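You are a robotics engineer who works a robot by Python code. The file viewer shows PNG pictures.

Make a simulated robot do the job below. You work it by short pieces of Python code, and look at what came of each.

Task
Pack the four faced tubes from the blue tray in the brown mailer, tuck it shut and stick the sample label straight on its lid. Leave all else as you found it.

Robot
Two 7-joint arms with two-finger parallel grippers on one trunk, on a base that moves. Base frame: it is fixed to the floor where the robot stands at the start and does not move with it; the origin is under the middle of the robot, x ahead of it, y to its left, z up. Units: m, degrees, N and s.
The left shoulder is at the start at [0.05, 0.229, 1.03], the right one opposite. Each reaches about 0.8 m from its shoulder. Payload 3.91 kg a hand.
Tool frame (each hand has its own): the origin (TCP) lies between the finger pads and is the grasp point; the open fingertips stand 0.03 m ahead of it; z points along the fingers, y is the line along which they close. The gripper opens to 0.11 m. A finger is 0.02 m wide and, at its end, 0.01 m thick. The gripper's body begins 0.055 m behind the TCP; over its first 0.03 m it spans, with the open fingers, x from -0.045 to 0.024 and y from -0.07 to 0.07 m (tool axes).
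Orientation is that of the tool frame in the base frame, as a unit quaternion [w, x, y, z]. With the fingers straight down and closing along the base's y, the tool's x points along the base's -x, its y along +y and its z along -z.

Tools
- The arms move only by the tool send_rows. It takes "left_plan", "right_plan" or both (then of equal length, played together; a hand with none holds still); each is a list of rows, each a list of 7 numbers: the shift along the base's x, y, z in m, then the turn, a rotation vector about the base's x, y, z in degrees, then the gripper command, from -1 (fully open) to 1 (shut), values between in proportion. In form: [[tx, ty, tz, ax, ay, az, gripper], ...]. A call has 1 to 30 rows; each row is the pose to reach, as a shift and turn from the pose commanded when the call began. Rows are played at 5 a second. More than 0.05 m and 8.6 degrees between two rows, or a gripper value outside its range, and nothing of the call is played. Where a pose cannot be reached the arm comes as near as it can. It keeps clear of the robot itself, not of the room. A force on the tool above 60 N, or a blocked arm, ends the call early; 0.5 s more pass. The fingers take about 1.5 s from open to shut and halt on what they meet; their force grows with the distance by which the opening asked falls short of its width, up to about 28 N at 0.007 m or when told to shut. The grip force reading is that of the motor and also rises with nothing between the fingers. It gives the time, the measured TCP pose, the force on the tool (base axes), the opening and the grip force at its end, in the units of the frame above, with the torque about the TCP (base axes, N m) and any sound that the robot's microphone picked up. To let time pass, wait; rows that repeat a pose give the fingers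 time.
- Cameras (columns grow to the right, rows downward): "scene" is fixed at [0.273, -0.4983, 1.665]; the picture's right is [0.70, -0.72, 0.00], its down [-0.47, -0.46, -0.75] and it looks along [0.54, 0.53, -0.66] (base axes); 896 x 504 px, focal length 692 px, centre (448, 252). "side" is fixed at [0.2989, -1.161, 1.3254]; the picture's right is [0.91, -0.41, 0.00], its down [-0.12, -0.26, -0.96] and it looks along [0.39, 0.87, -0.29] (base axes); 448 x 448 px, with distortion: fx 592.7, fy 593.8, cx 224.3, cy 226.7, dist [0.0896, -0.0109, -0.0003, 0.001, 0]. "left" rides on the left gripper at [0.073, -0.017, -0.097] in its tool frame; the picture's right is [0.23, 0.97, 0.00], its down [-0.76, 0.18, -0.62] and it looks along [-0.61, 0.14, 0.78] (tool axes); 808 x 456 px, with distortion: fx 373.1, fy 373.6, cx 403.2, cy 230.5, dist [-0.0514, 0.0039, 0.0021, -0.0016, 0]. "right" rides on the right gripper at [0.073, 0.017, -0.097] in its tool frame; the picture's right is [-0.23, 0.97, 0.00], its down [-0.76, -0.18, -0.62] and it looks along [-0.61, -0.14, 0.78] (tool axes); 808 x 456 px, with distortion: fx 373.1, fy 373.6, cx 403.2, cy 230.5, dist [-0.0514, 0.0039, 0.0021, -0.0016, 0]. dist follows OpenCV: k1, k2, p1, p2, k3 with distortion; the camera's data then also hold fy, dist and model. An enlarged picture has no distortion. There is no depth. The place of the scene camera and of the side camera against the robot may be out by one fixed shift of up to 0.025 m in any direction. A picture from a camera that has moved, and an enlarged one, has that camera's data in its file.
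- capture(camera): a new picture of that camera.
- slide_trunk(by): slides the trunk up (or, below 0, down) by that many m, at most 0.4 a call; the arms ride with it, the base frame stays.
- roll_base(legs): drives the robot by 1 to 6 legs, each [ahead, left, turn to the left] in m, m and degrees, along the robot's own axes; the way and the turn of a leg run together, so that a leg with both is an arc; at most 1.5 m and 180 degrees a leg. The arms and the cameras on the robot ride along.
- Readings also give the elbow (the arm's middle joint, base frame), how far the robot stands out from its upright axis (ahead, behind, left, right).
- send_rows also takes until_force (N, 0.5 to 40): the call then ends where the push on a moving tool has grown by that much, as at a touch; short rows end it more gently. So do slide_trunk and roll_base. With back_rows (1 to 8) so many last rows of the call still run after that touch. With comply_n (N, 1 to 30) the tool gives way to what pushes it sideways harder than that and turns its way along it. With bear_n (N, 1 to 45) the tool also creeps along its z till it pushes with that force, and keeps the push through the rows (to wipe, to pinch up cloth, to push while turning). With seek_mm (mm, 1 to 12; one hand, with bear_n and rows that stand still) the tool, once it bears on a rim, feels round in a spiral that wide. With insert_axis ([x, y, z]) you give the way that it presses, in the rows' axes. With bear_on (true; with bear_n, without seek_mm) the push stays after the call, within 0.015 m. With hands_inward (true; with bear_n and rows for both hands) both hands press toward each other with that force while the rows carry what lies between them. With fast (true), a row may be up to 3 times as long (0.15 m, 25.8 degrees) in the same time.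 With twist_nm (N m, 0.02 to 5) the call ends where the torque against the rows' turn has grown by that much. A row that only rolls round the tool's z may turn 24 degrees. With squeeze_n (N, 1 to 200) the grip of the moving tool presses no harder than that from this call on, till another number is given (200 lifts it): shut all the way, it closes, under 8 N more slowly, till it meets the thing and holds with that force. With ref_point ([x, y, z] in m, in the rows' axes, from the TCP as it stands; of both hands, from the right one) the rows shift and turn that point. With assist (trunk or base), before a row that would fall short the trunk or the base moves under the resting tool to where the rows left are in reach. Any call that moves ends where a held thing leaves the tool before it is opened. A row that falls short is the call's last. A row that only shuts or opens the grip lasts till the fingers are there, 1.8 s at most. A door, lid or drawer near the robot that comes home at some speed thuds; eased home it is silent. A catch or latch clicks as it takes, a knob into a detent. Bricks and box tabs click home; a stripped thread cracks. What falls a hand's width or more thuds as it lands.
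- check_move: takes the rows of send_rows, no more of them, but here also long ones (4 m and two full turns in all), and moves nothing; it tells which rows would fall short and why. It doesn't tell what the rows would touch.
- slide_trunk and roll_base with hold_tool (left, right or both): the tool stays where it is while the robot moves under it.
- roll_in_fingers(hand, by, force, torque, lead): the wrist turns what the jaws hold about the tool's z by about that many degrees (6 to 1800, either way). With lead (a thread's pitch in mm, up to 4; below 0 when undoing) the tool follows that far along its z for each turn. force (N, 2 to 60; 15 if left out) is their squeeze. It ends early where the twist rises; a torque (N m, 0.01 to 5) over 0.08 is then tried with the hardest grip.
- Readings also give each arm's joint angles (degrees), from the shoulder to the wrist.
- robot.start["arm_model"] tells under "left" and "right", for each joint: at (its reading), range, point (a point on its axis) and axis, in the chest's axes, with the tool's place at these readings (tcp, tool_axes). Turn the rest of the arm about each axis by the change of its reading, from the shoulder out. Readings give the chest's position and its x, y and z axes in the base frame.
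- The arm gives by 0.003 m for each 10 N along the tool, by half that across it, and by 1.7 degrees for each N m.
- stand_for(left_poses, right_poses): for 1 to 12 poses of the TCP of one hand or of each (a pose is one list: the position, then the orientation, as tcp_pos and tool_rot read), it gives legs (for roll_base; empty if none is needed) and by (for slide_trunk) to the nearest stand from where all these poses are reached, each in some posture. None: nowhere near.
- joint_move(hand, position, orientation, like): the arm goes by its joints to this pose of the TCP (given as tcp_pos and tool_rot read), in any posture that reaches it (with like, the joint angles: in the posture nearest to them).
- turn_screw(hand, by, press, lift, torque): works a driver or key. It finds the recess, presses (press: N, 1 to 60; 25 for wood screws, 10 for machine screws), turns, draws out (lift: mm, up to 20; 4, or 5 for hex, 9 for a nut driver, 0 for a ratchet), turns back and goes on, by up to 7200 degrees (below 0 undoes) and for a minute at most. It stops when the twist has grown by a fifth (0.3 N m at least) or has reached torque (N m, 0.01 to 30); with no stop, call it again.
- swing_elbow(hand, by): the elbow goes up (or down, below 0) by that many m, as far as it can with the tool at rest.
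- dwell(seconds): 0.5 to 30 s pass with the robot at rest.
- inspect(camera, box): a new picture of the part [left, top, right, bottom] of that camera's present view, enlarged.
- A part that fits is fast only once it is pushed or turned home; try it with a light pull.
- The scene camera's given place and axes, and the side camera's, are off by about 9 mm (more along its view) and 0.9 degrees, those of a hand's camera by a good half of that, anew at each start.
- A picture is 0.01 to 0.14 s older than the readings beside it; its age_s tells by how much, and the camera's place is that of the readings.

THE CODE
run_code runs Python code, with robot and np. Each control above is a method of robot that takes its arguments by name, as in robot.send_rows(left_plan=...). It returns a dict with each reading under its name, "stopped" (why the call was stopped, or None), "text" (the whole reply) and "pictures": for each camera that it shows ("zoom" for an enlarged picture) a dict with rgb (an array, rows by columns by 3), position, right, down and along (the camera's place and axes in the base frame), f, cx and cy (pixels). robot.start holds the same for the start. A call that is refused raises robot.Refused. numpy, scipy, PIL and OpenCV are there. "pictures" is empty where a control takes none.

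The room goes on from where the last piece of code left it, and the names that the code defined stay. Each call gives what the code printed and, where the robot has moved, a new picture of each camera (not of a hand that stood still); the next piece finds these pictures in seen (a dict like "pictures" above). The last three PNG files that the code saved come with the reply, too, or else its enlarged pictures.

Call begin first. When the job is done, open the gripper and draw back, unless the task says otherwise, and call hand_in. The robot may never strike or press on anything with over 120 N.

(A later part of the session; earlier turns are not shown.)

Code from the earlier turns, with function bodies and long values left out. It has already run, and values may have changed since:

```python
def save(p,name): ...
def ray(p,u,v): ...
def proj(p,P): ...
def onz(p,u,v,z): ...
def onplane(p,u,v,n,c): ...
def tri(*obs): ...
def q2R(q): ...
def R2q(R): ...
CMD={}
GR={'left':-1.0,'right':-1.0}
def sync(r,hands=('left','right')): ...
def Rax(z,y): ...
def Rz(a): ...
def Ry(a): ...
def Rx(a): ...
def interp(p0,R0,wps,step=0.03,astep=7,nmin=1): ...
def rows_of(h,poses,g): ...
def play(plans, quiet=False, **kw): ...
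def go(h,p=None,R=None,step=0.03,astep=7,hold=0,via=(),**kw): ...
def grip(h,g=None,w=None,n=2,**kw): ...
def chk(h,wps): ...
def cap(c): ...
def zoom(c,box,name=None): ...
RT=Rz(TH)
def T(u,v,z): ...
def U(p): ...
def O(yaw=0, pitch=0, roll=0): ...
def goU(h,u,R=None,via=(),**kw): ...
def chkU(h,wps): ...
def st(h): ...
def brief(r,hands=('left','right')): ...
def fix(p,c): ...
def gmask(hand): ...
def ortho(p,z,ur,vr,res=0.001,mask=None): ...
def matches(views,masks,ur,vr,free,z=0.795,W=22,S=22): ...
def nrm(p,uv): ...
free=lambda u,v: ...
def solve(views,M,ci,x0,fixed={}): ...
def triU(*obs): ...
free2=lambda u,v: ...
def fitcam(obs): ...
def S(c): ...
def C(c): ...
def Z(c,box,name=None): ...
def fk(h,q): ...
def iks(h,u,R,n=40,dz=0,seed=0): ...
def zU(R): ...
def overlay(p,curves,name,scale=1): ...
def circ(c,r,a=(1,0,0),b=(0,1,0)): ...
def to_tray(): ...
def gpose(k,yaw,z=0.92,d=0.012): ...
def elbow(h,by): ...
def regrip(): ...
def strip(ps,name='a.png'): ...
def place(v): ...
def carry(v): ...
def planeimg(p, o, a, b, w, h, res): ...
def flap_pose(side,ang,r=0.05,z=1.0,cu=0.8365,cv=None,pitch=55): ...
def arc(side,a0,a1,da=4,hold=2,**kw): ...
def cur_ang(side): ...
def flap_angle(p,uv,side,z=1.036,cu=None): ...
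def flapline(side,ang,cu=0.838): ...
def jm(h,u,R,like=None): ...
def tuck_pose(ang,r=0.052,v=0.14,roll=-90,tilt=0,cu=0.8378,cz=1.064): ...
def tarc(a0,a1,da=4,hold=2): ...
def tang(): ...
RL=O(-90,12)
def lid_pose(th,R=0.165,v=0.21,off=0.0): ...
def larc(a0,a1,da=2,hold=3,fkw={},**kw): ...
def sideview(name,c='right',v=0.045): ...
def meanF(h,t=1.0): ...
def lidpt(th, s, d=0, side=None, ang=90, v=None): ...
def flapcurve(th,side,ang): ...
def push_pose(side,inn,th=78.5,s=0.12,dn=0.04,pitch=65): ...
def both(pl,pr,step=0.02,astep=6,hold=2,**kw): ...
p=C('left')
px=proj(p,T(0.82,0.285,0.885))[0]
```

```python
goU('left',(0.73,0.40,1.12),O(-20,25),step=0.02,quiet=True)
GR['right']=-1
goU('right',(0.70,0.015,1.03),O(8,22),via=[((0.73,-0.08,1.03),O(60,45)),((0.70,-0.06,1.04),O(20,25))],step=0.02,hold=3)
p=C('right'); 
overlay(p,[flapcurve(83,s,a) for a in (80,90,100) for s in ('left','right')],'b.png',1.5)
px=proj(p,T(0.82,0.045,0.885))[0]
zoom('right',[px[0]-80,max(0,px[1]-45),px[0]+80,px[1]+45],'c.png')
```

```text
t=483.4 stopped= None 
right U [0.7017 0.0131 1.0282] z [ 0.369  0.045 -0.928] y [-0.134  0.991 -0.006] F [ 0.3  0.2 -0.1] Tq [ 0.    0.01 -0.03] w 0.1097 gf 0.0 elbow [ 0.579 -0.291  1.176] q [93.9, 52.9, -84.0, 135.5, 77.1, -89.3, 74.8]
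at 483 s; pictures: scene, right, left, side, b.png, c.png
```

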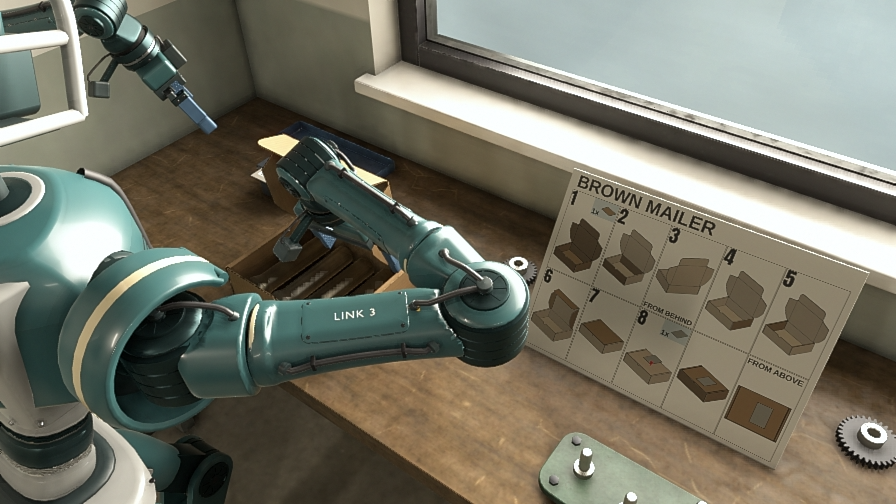

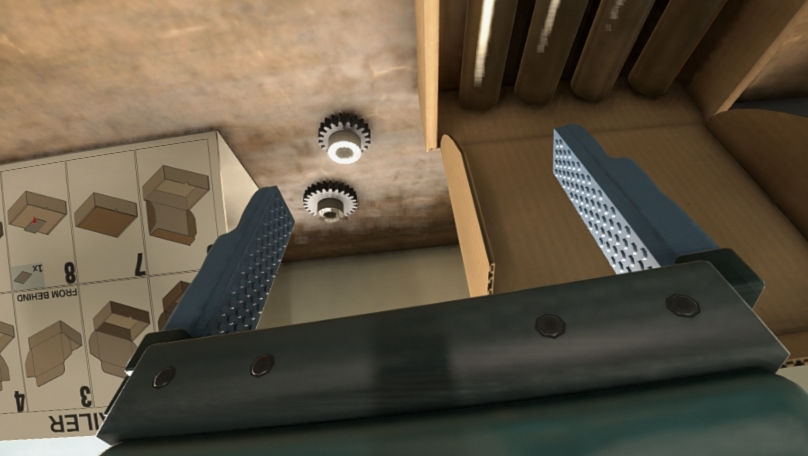

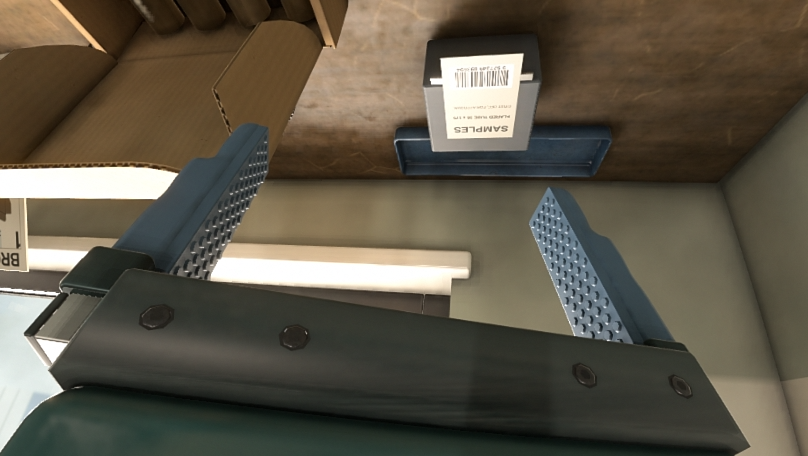

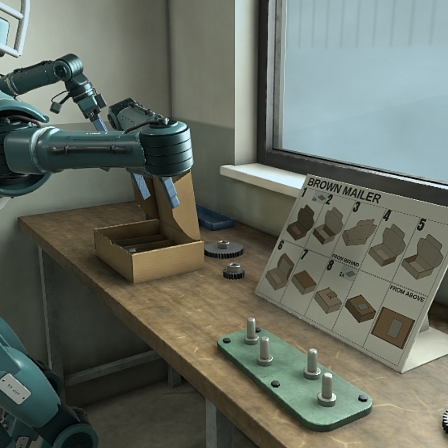

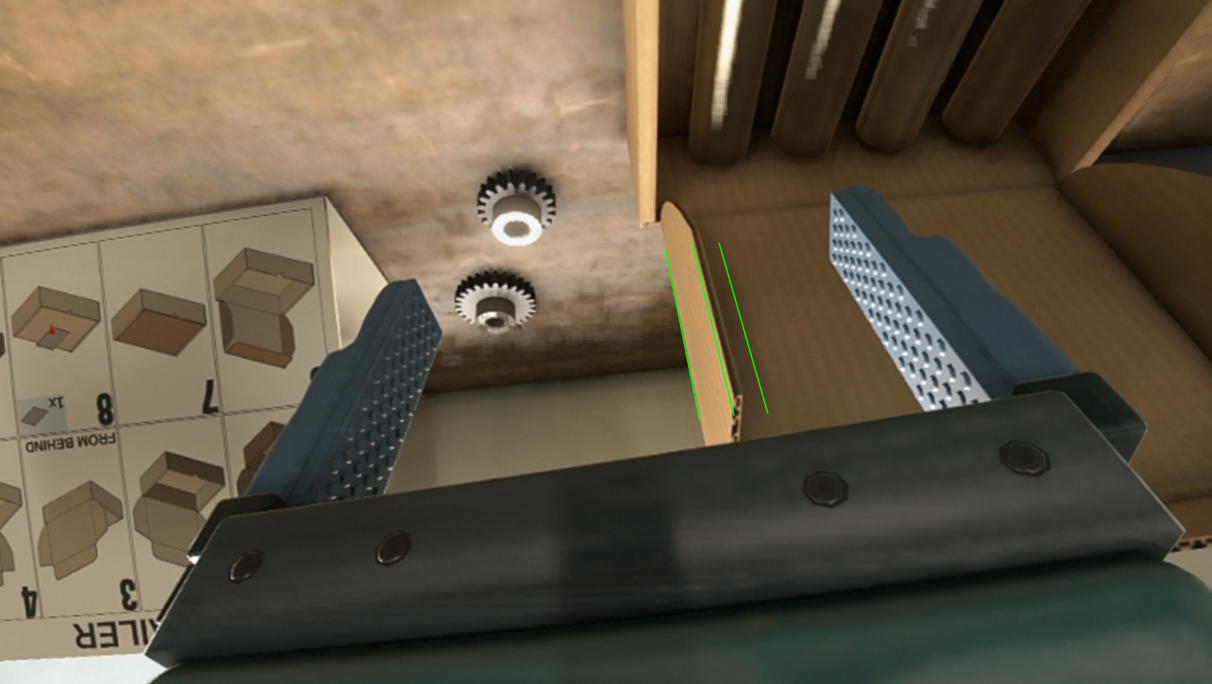

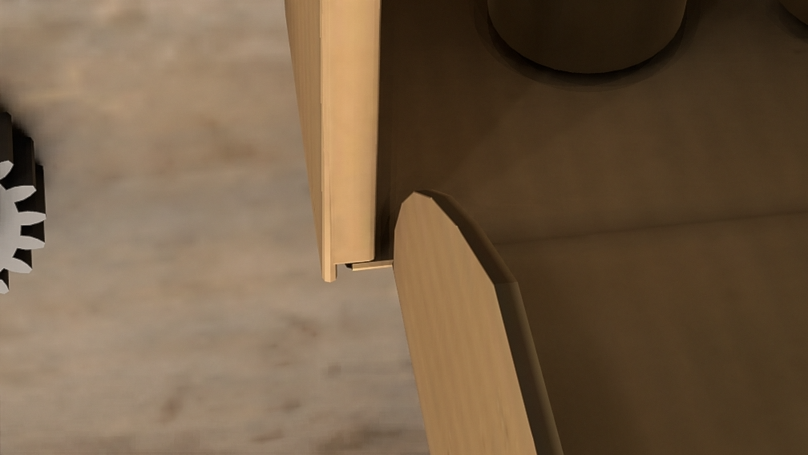

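```python
goU('right',(0.70,-0.13,0.97),O(90,55),via=[((0.70,-0.08,1.04),O(30,30))],step=0.02,hold=1,quiet=True)
grip('left',g=1,n=3,quiet=True)
goU('left',*lid_pose(96),via=[((0.80,0.33,1.17),O(-70,15)),((0.868,0.216,1.15),RL)],step=0.02,hold=1)
for a0,a1 in [(96,70),(70,58),(58,45),(45,32)]:
    r=larc(a0,a1,fkw=dict(until_force=7),hold=4)
    if r['stopped']: break
sideview('a.png'); zoom('scene',[200,150,440,370],'b.png')
```

```text
t=494.9 stopped= None 
left U [0.8723 0.2141 1.0738] z [-0.005 -0.206 -0.979] y [ 1.    -0.005 -0.004] F [-0.3  0.6  0.4] Tq [ 0.02 -0.    0.  ] w 0.0 gf 6.0 elbow [0.671 0.47  1.212] q [99.3, 16.0, -87.3, 66.2, 103.8, -89.4, -39.1]
t=498.9 stopped= None 
left U [0.7975 0.2165 1.065 ] z [-0.005 -0.206 -0.979] y [ 1.    -0.005 -0.004] F [0.1 0.2 0.1] Tq [-0.02 -0.03 -0.01] w 0.0 gf 6.1 elbow [0.654 0.517 1.211] q [100.4, 25.0, -87.6, 89.6, 104.6, -86.1, -25.1]
t=501.2 stopped= None 
left U [0.7662 0.2155 1.0502] z [-0.005 -0.206 -0.979] y [ 1.    -0.005 -0.004] F [ 0.5 -0.7  0.2] Tq [-0.02 -0.03  0.01] w 0.0 gf 6.2 elbow [0.648 0.528 1.212] q [99.9, 27.7, -89.2, 98.4, 103.7, -82.9, -19.6]
t=503.7 stopped= None 
left U [0.7372 0.2157 1.0284] z [-0.005 -0.206 -0.979] y [ 1.    -0.005 -0.004] F [ 1.1 -0.4  2.7] Tq [-0.04  0.04  0.04] w 0.0 gf 6.2 elbow [0.646 0.54  1.202] q [98.1, 29.9, -90.1, 106.2, 101.0, -80.3, -14.4]
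t=506.1 stopped= None 
left U [0.7122 0.2156 0.9989] z [-0.006 -0.204 -0.979] y [ 1.    -0.006 -0.005] F [-0.1  0.7  0.3] Tq [ 0.01 -0.04  0.01] w 0.0 gf 5.8 elbow [0.644 0.547 1.185] q [95.5, 31.1, -92.1, 112.3, 96.8, -77.3, -9.7]
at 506 s; pictures: scene, right, left, side, a.png, b.png
```

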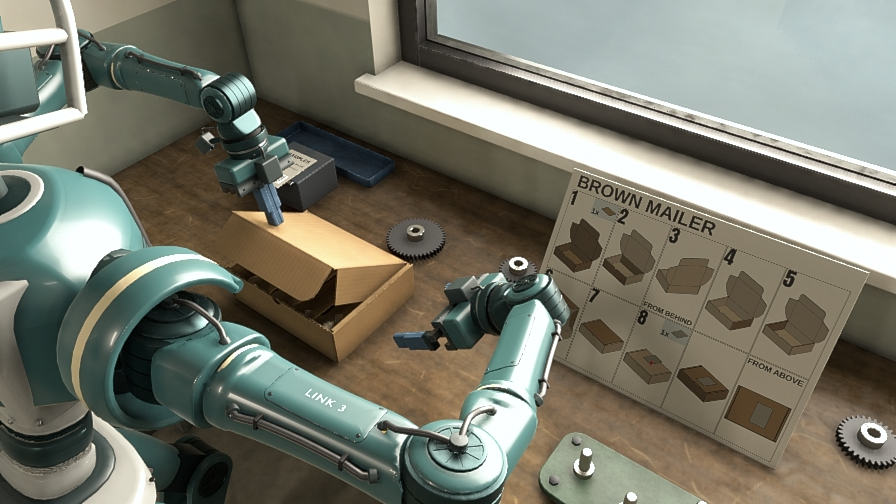

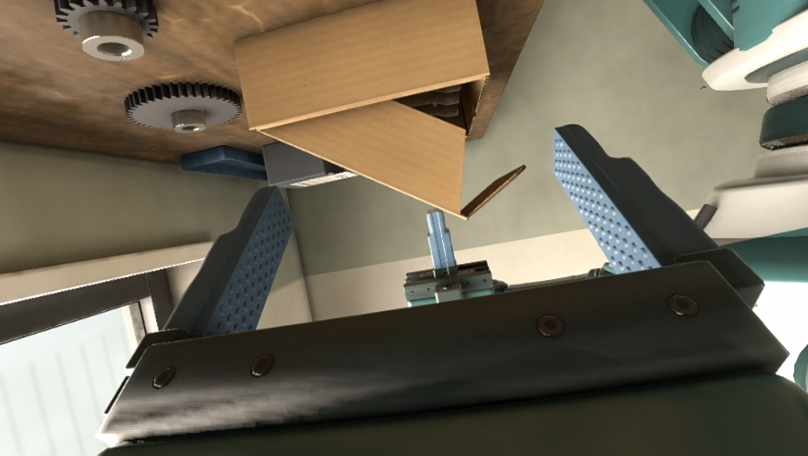

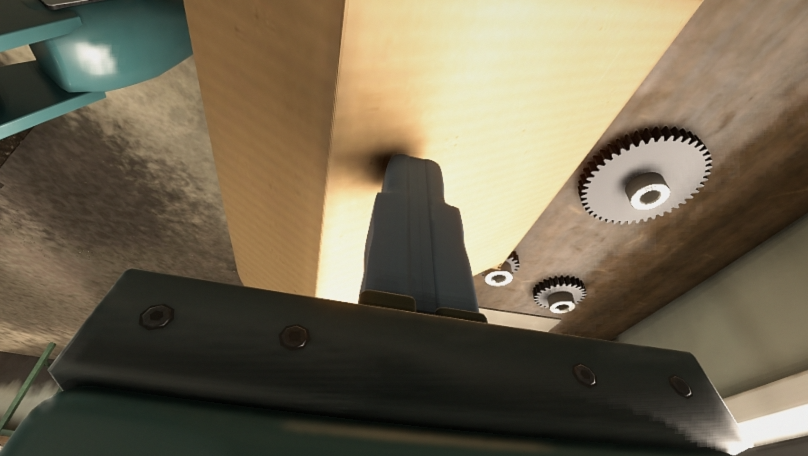

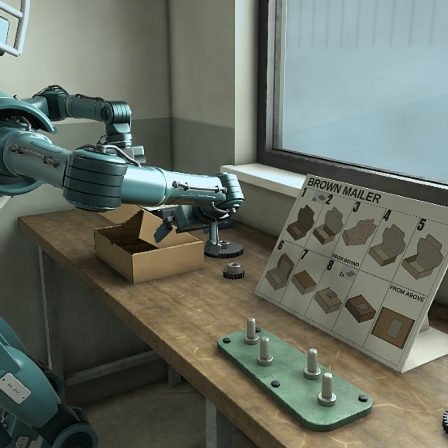

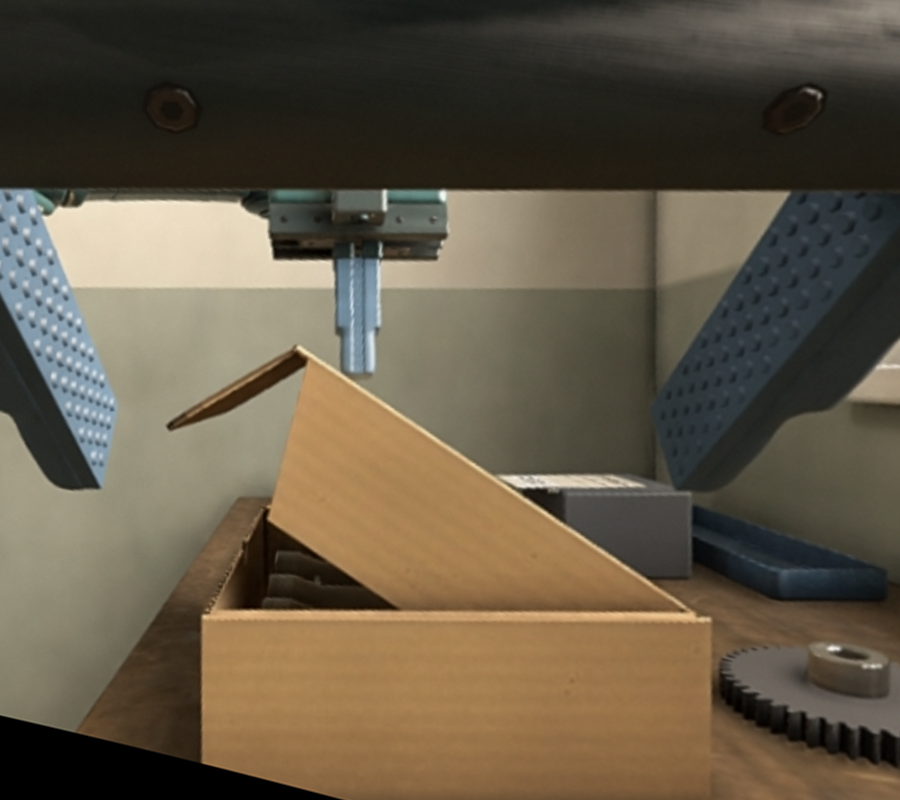

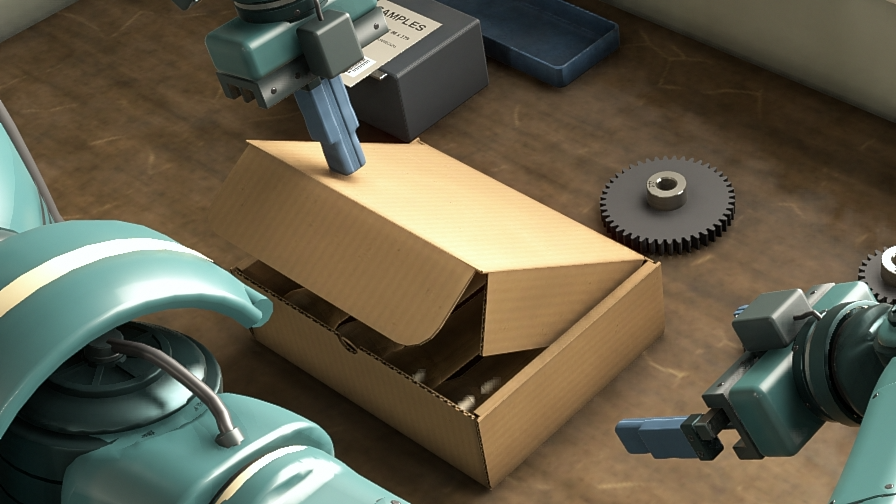

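```python
larc(32,23.5,fkw=dict(until_force=7),hold=4)
sideview('a.png',v=0.052)
RF=O(0,15)
def face_pose(pu,pz,v=0.10):
    return np.array([pu,v,pz])-(RT.inv()*RF).apply([-0.010,0,0.023]),RF
chkU('right',[((0.64,-0.08,1.0),O(45,30)),((0.60,-0.03,0.97),RF),face_pose(0.60,0.915),face_pose(0.649,0.892)])
```

```text
t=508.1 stopped= None 
left U [0.7008 0.2158 0.976 ] z [-0.006 -0.204 -0.979] y [ 1.    -0.007 -0.005] F [ 0.5 -0.1  1.5] Tq [0.04 0.04 0.  ] w 0.0 gf 6.3 elbow [0.641 0.55  1.175] q [93.2, 31.6, -93.7, 114.8, 93.4, -75.3, -7.7]
right hand would fall short: row 1, 2, 3, 4 (row 1: joint 4 at its end (1 is at the shoulder); short by 0.005 m and 3.0 degrees; another posture of the arm reaches the last pose; with assist the robot looks for a place from which the rows are in reach)
at 508 s; pictures: scene, left, side, a.png
```

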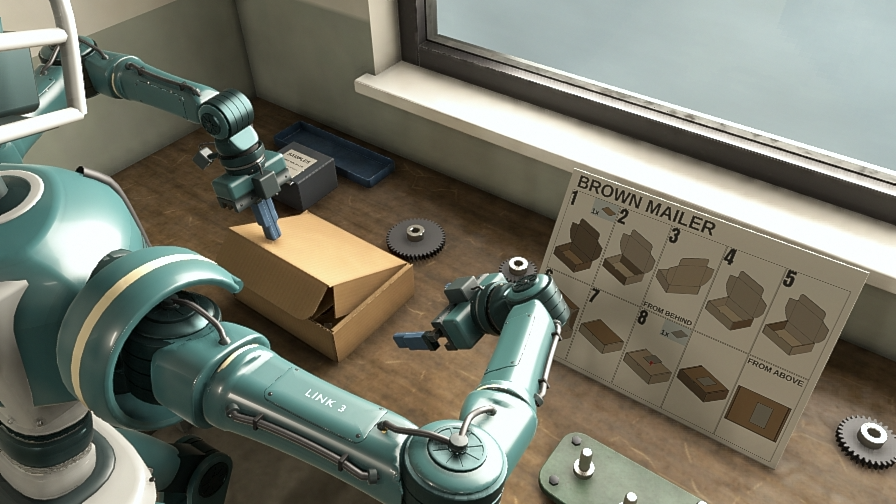

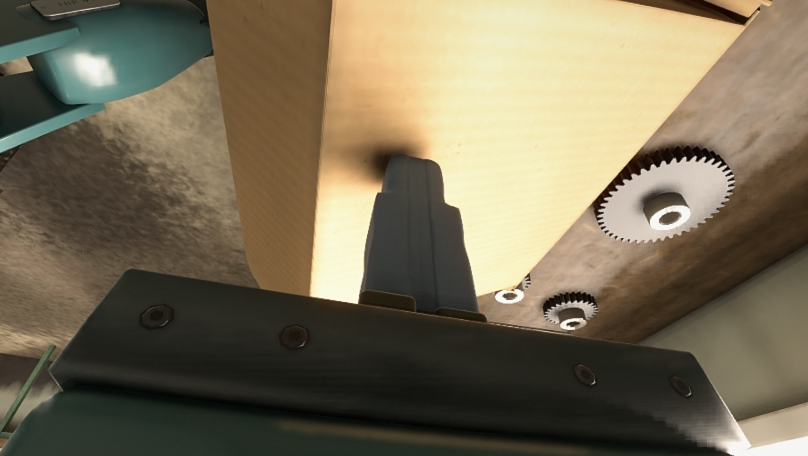

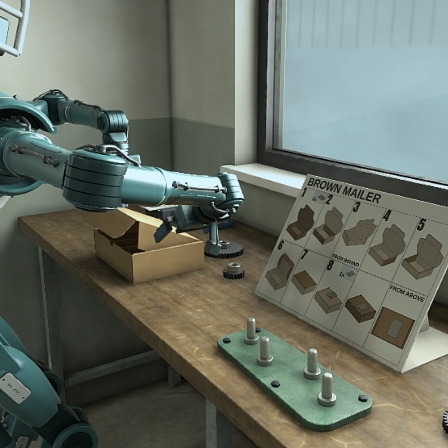

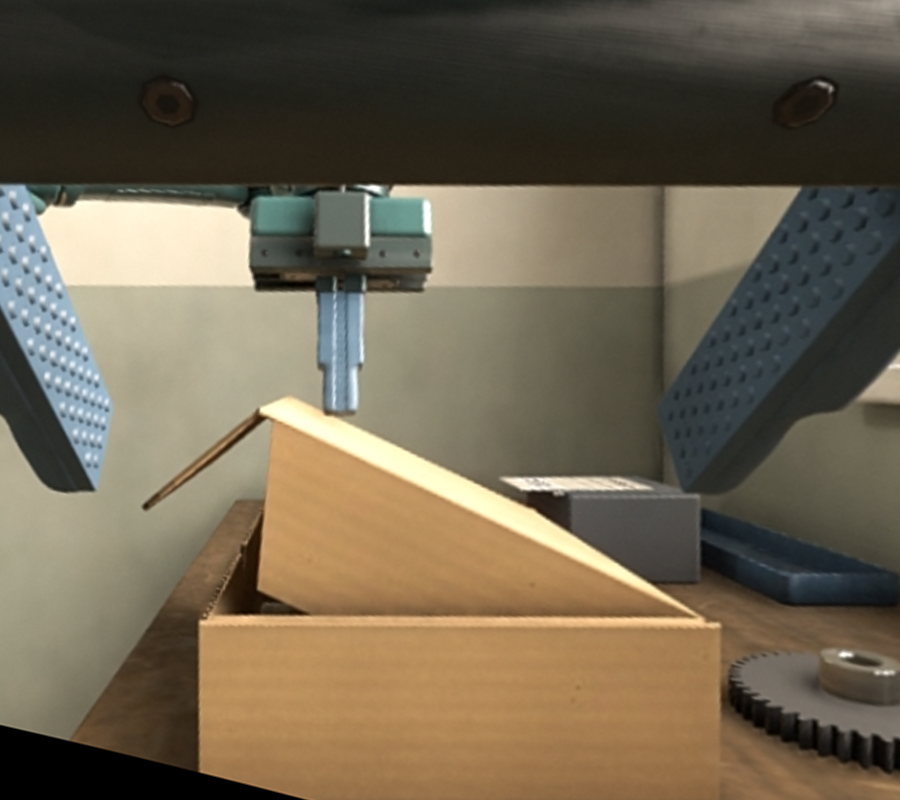

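```python
GR['right']=1
chkU('right',[((0.70,-0.07,1.02),O(55,30)),((0.67,0.0,1.03),O(20,12)),((0.60,0.10,1.0),O(0,12)),face_pose(0.603,0.92),face_pose(0.649,0.892)])
for e,q in iks('right',*face_pose(0.603,0.92),n=20): print(e.round(2),q.round(0))
```

```text
every row is in reach
[ 0.66 -0.17  1.17] [  93.   26. -103.  143.   69.  -88.  120.]
[ 0.65 -0.18  1.11] [  78.   27.  -92.  143. -115.  101.  -65.]
[ 0.65 -0.18  1.1 ] [  78.   27.  -91.  143. -116.  101.  -66.]
[ 0.65 -0.18  1.08] [  73.   27.  -88.  143. -117.  105.  -68.]
[ 0.63 -0.17  1.04] [  64.   26.  -80.  143.   59. -112.  108.]
[ 0.63 -0.17  1.03] [  62.   26.  -79.  143.   58. -114.  107.]
[ 0.63 -0.17  1.03] [  62.   26.  -79.  143.   58. -114.  107.]
[ 0.63 -0.17  1.03] [  61.   26.  -78.  143. -123.  115.  -74.]
at 508 s; pictures: scene, side
```

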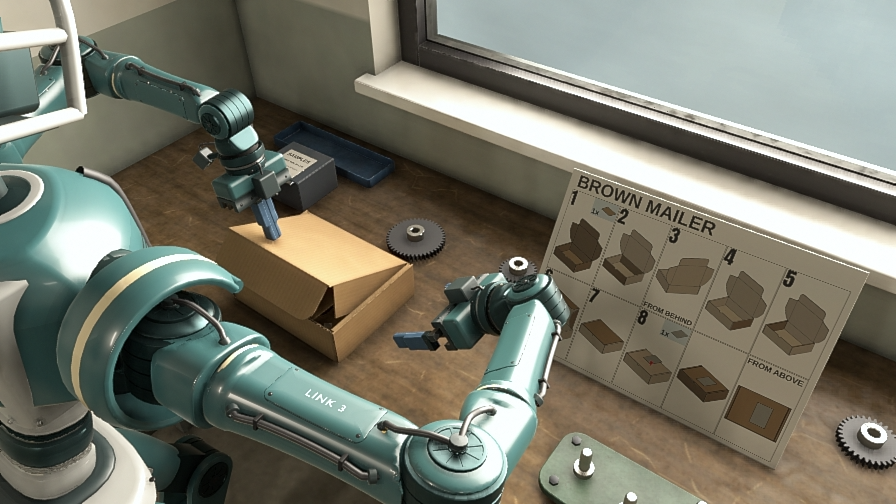

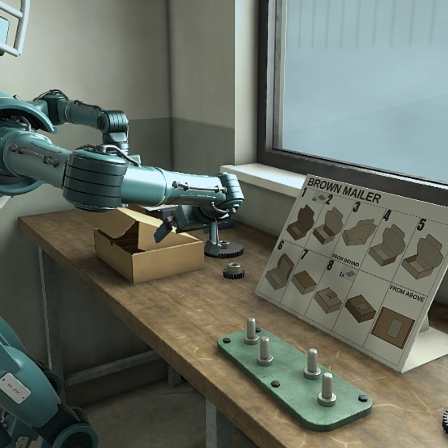

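```python
RF=O(0,13)
def face_pose(pu,pz,v=0.11):
    return np.array([pu,v,pz])-(RT.inv()*RF).apply([-0.010,0,0.023]),RF
grip('right',g=1,n=3,quiet=True)
goU('right',*face_pose(0.605,0.916),via=[((0.70,-0.07,1.02),O(55,30)),((0.67,0.0,1.03),O(20,12)),((0.595,0.11,1.0),O(0,11))],step=0.02,hold=3)
zoom('side',[70,180,220,300],'a.png')
```

```text
t=517.6 stopped= None 
right U [0.5878 0.1079 0.9368] z [ 0.221 -0.001 -0.975] y [-0.001  1.    -0.001] F [-0.1  0.3 -0.8] Tq [-0.02  0.    0.  ] w 0.0003 gf 13.5 elbow [ 0.666 -0.164  1.164] q [91.3, 24.5, -101.5, 140.7, 70.9, -88.1, 117.8]
at 518 s; pictures: scene, right, side, a.png
```

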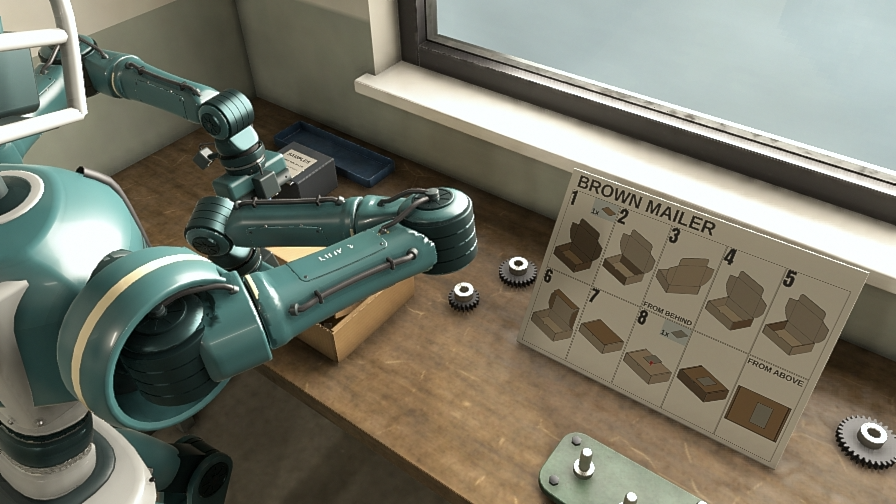

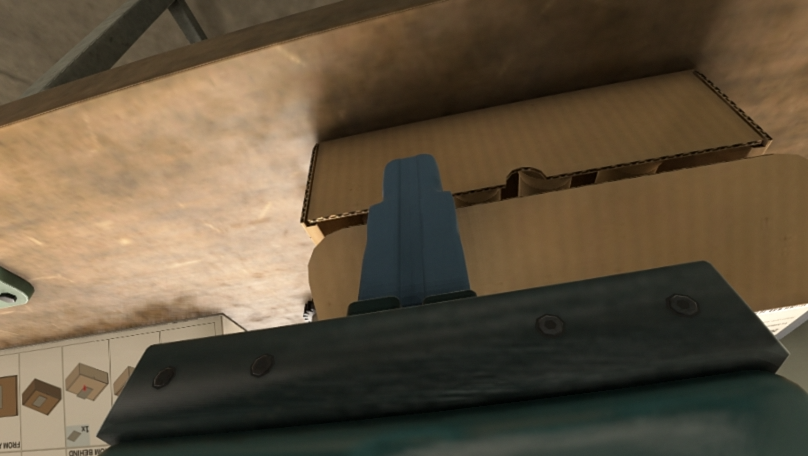

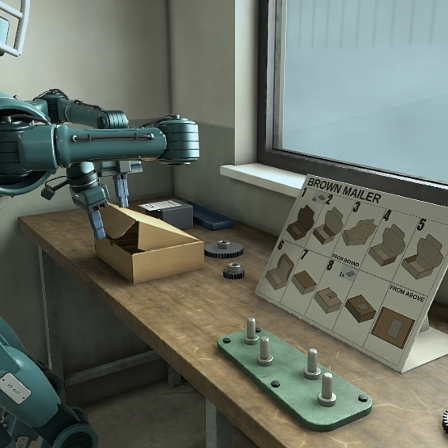

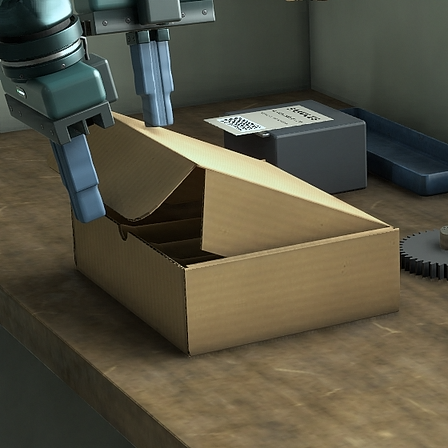

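```python
def farc(a0,a1,da=2.5,hold=4,**kw):
    n=int(np.ceil(abs(a1-a0)/da)); ps=[]
    for a in np.radians(np.linspace(a0,a1,n+1)):
        u,R=face_pose(0.6645-0.065*np.sin(a)-0.0012,0.955-0.065*np.cos(a)); ps.append((T(*u),R))
    return play({'right':ps+[ps[-1]]*hold},**kw)
farc(52,28,until_force=8); st('left')
zoom('side',[70,180,220,300],'a.png')
```

```text
t=520.9 stopped= None 
right U [0.6195 0.11   0.9159] z [ 0.219 -0.    -0.976] y [-0.001  1.    -0.001] F [-2.5 -0.4 -1.8] Tq [-0.01  0.05 -0.04] w 0.0003 gf 13.6 elbow [ 0.66  -0.173  1.153] q [89.4, 26.3, -103.7, 135.1, 67.8, -85.2, 111.5]
left U [0.701  0.2157 0.9759] z [-0.002 -0.206 -0.979] y [ 1.    -0.004 -0.001] F [ 2.  -0.   0.8] Tq [ 0.03 -0.02 -0.05] w 0.0 gf 6.4 elbow [0.642 0.549 1.178] q [93.7, 31.5, -94.2, 114.8, 93.6, -74.9, -7.8]
at 521 s; pictures: scene, right, side, a.png
```

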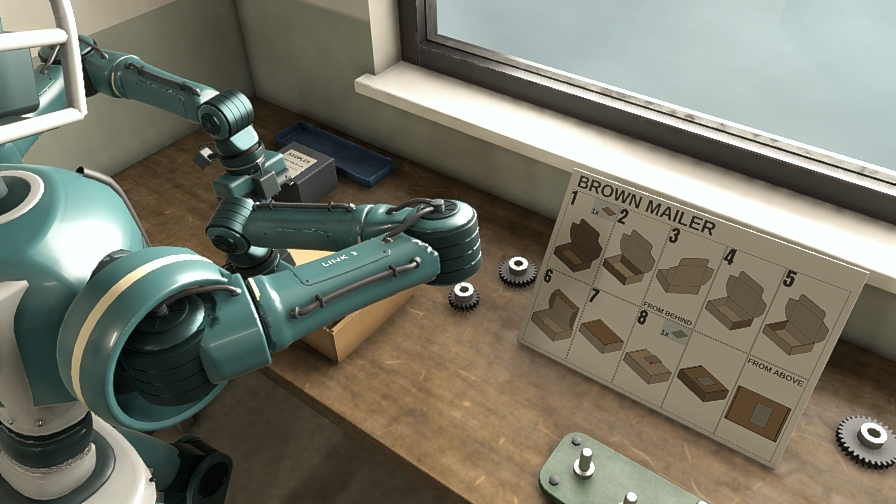

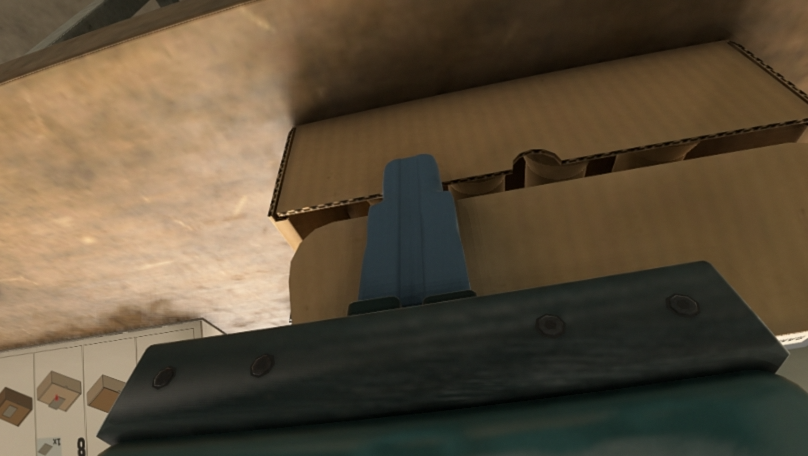

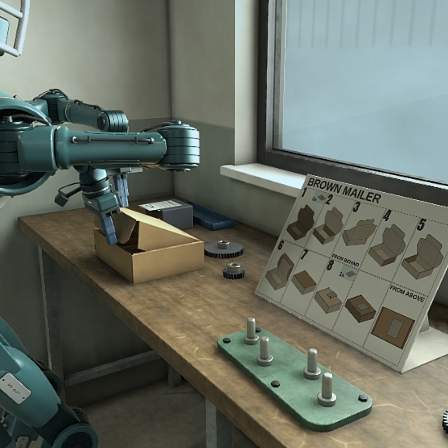

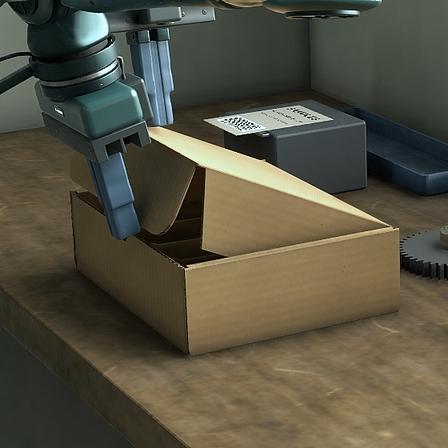

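```python
farc(28,12,da=2,until_force=8); st('left')
zoom('side',[80,200,170,280],'a.png')
```

```text
t=523.6 stopped= None 
right U [0.6352 0.11   0.9096] z [ 0.219 -0.    -0.976] y [-0.001  1.    -0.001] F [-3.3 -0.1 -0.4] Tq [ 0.05  0.04 -0.02] w 0.0003 gf 13.7 elbow [ 0.658 -0.175  1.152] q [88.9, 27.1, -104.1, 132.2, 67.3, -83.8, 108.2]
left U [0.7011 0.2157 0.976 ] z [-0.002 -0.206 -0.979] y [ 1.    -0.004 -0.001] F [1.  0.8 1.7] Tq [-0.   -0.02  0.01] w 0.0 gf 6.3 elbow [0.642 0.549 1.178] q [93.7, 31.6, -94.2, 114.8, 93.6, -74.9, -7.8]
at 524 s; pictures: scene, right, side, a.png
```

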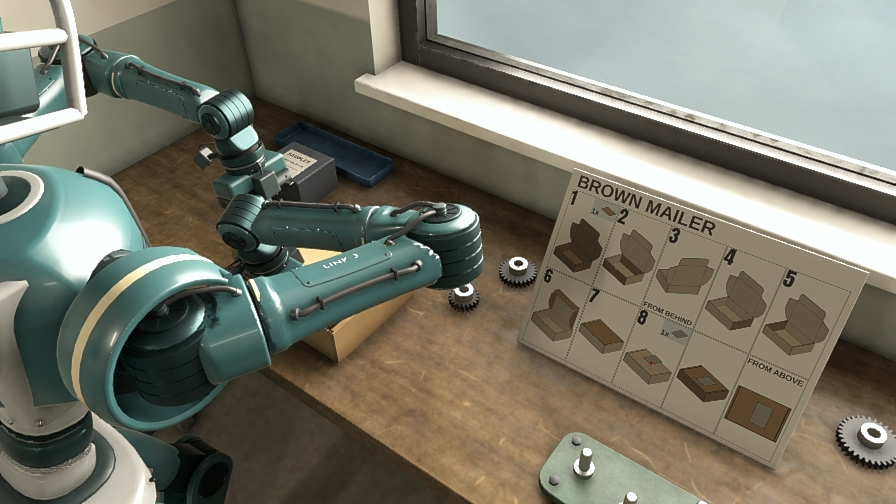

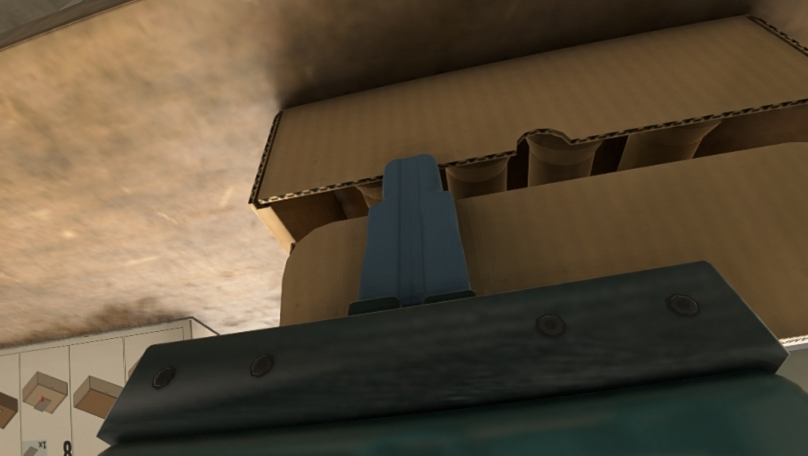

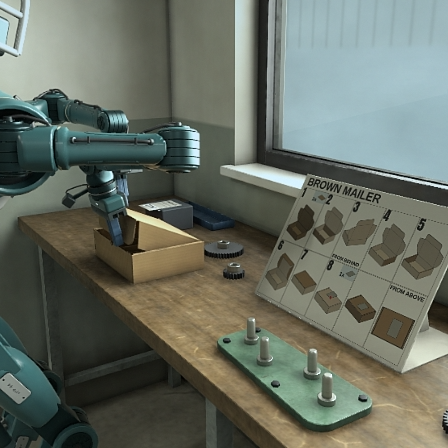

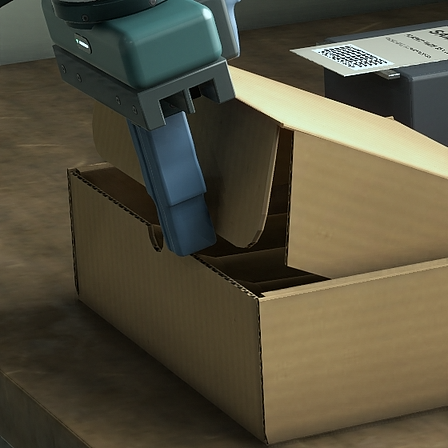

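```python
r=larc(23.5,19.5,da=1,fkw=dict(until_force=9),hold=3); st('right')
zoom('side',[80,200,170,280],'a.png'); save(cap('right'),'b.png')
if not r['stopped']:
    r=larc(19.5,16,da=1,fkw=dict(until_force=9),hold=3); st('right')
zoom('side',[80,200,170,280],'c.png')
```

```text
t=525.2 stopped= None 
left U [0.6961 0.2159 0.9664] z [-0.006 -0.204 -0.979] y [ 1.    -0.006 -0.005] F [0.9 0.2 0.9] Tq [0.02 0.02 0.04] w 0.0 gf 5.9 elbow [0.642 0.549 1.174] q [92.7, 31.7, -95.0, 115.7, 92.2, -74.1, -7.0]
right U [0.6347 0.1091 0.9106] z [ 0.219 -0.    -0.976] y [-0.001  1.    -0.001] F [-3.3  0.3 -0.8] Tq [0.   0.07 0.01] w 0.0003 gf 13.6 elbow [ 0.658 -0.175  1.152] q [88.9, 27.1, -104.0, 132.3, 67.3, -83.8, 108.2]
t=526.9 stopped= None 
left U [0.6935 0.2165 0.9561] z [-0.008 -0.205 -0.979] y [ 1.    -0.007 -0.006] F [-0.4 -1.2  0.8] Tq [ 0.03 -0.02 -0.03] w 0.0 gf 6.3 elbow [0.646 0.549 1.171] q [91.7, 31.7, -95.7, 116.3, 90.7, -73.3, -6.4]
right U [0.6346 0.1091 0.9106] z [ 0.219 -0.    -0.976] y [-0.001  1.    -0.001] F [-2.2  0.1 -0.3] Tq [-0.02  0.09 -0.02] w 0.0003 gf 13.7 elbow [ 0.658 -0.175  1.152] q [88.9, 27.1, -104.0, 132.2, 67.3, -83.8, 108.2]
at 527 s; pictures: scene, left, side, a.png, b.png, c.png
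```

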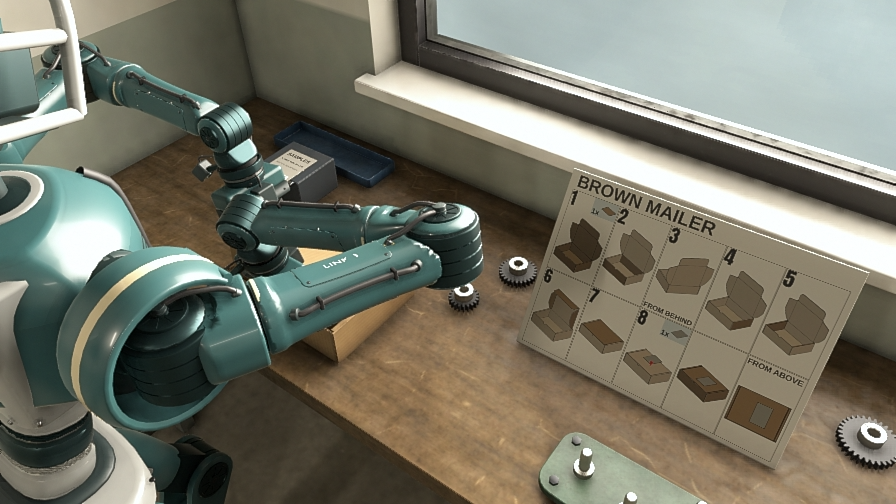

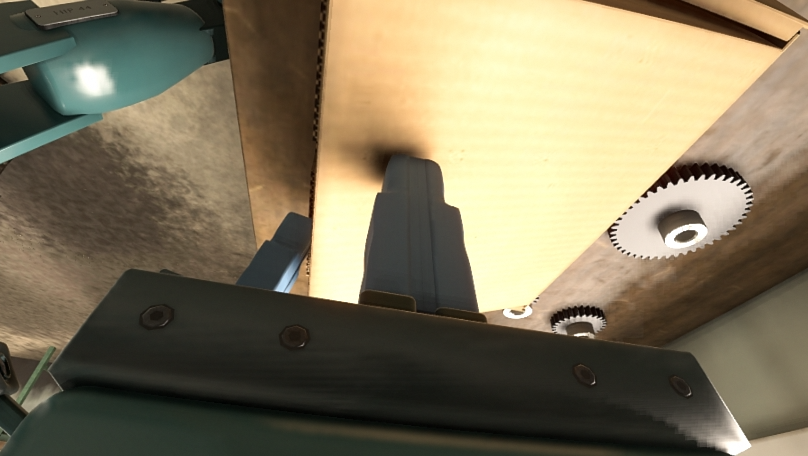

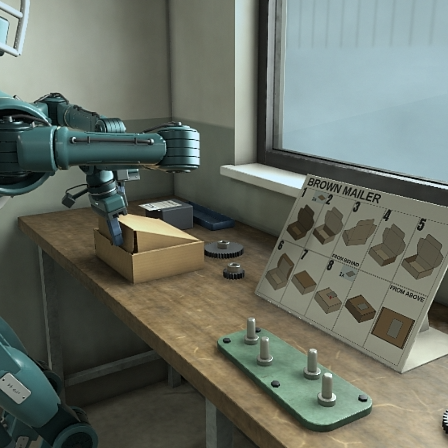

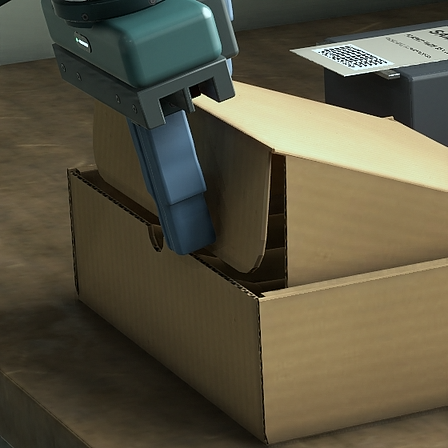

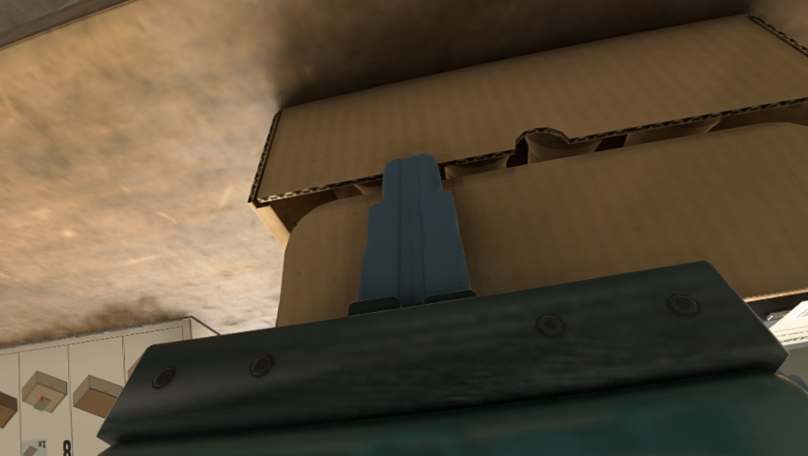

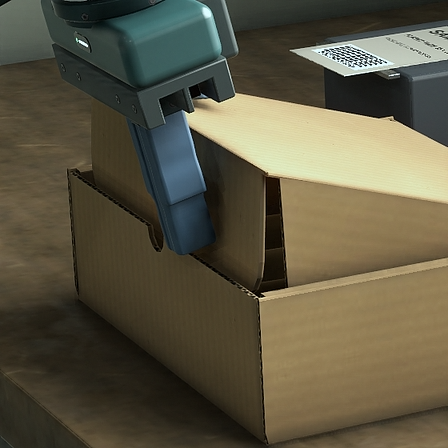

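```python
goU('right',*face_pose(0.625,0.897),step=0.005,hold=1,quiet=True)
goU('right',(0.70,-0.13,0.97),O(90,55),via=[((0.60,0.11,0.99),O(0,11)),((0.67,0.0,1.02),O(20,12)),((0.70,-0.07,1.02),O(55,30))],step=0.02,hold=1,quiet=True)
grip('right',g=-1,quiet=True)
for a0,a1 in [(16,11),(11,6)]:
    r=larc(a0,a1,da=1,fkw=dict(until_force=8),hold=4)
    if r['stopped']: break
sideview('a.png',v=0.047); zoom('scene',[200,170,440,370],'b.png')
```

```text
t=537.7 stopped= None 
left U [0.689  0.216  0.9424] z [-0.006 -0.204 -0.979] y [ 1.    -0.006 -0.005] F [1.2 1.  1.8] Tq [ 0.09 -0.01 -0.05] w 0.0 gf 6.1 elbow [0.645 0.549 1.16 ] q [90.1, 31.7, -96.9, 116.9, 88.2, -72.1, -5.5]
t=539.7 stopped= None 
left U [0.6857 0.2153 0.9286] z [-0.008 -0.205 -0.979] y [ 1.    -0.007 -0.006] F [-0.4  0.2  0.1] Tq [-0.02  0.05 -0.03] w 0.0 gf 6.6 elbow [0.648 0.546 1.155] q [88.5, 31.4, -97.9, 116.7, 86.2, -71.0, -5.1]
at 540 s; pictures: scene, right, left, side, a.png, b.png
```

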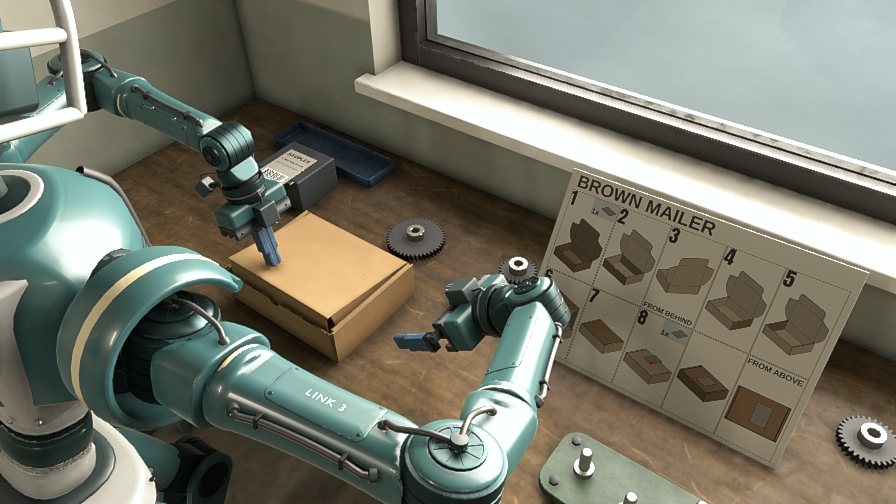

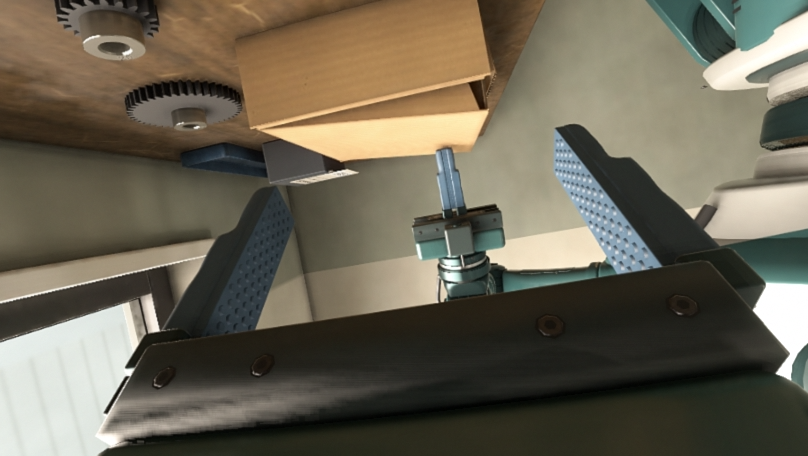

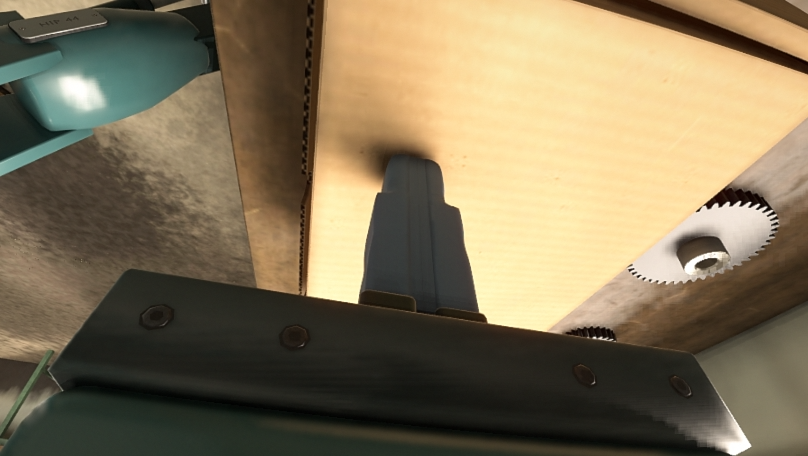

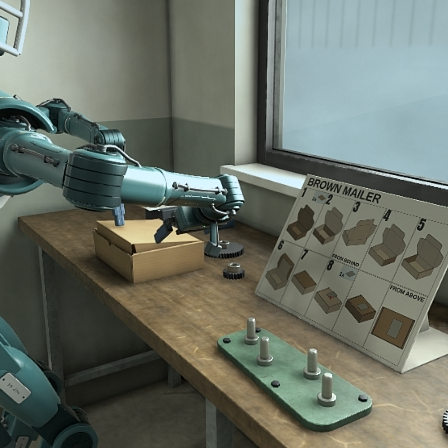

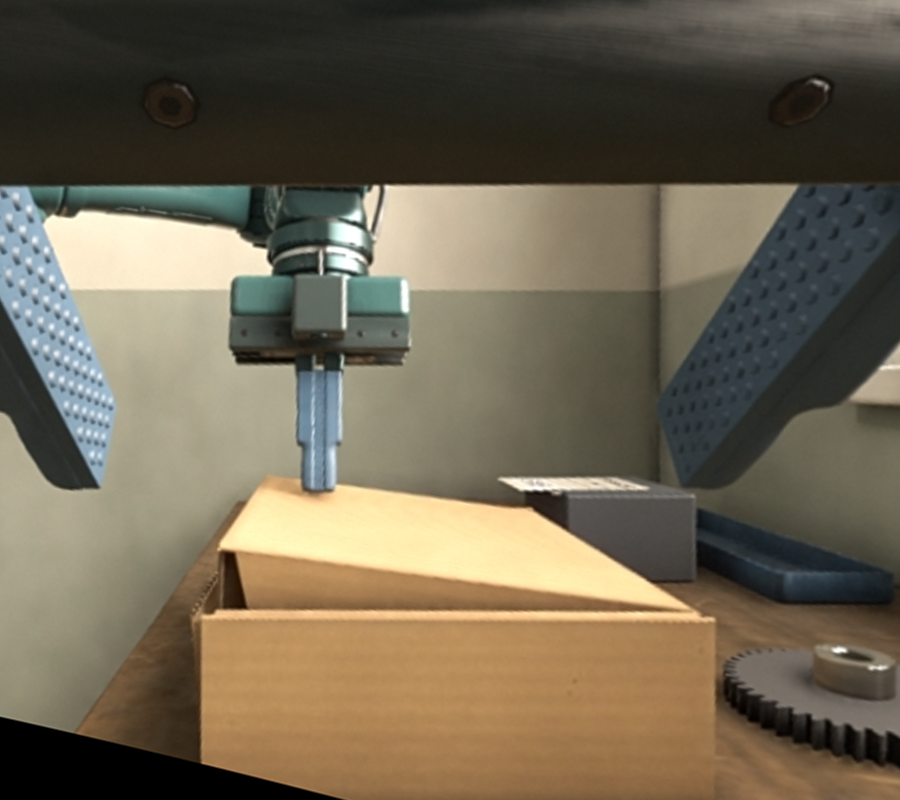

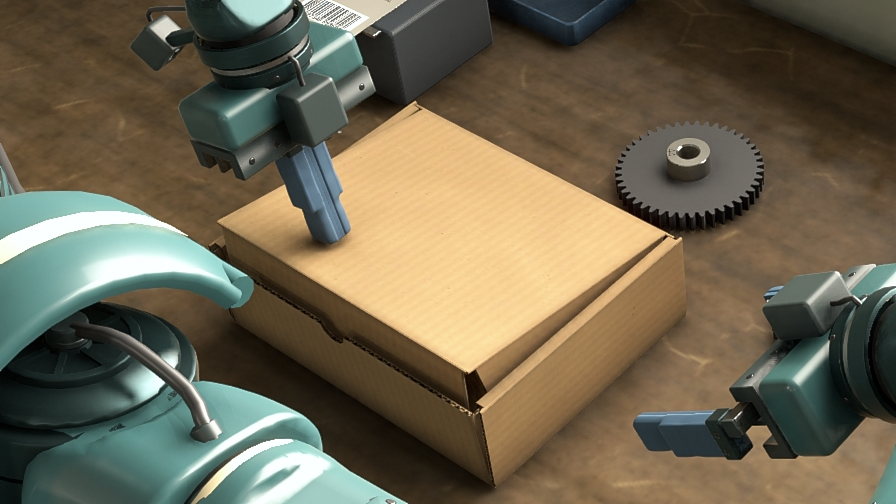

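```python
r=larc(6,0,da=0.75,fkw=dict(until_force=8),hold=4)
if not r['stopped']:
    r=larc(0,-3,da=0.4,fkw=dict(until_force=8),hold=4)
r=meanF('left'); st('left')
sideview('a.png',v=0.047); zoom('scene',[200,170,440,370],'b.png')
```

```text
t=542.3 stopped= None 
left U [0.687  0.2159 0.9091] z [-0.005 -0.206 -0.979] y [ 1.    -0.005 -0.004] F [-0.4  0.2  0.4] Tq [-0.   -0.01  0.  ] w 0.0 gf 6.4 elbow [0.643 0.547 1.143] q [86.6, 31.3, -99.2, 116.3, 83.7, -69.7, -5.1]
t=544.9 stopped= None 
left U [0.6859 0.2153 0.9044] z [-0.006 -0.207 -0.978] y [ 1.    -0.005 -0.005] F [-2.  -1.1  4.4] Tq [-0.01  0.05  0.  ] w 0.0 gf 6.0 elbow [0.643 0.546 1.138] q [85.7, 31.2, -99.7, 115.9, 82.8, -69.1, -5.2]
['left_mean force: [-1.73, -0.96, 4.98]', 'right_mean force: [0.1, 0.0, -0.04]']
left U [0.6859 0.2153 0.9044] z [-0.006 -0.207 -0.978] y [ 1.    -0.005 -0.005] F [-2.4 -0.7  5.8] Tq [-0.01  0.05 -0.01] w 0.0 gf 6.4 elbow [0.643 0.546 1.138] q [85.7, 31.2, -99.7, 115.9, 82.8, -69.1, -5.2]
at 546 s; pictures: scene, left, side, a.png, b.png
```

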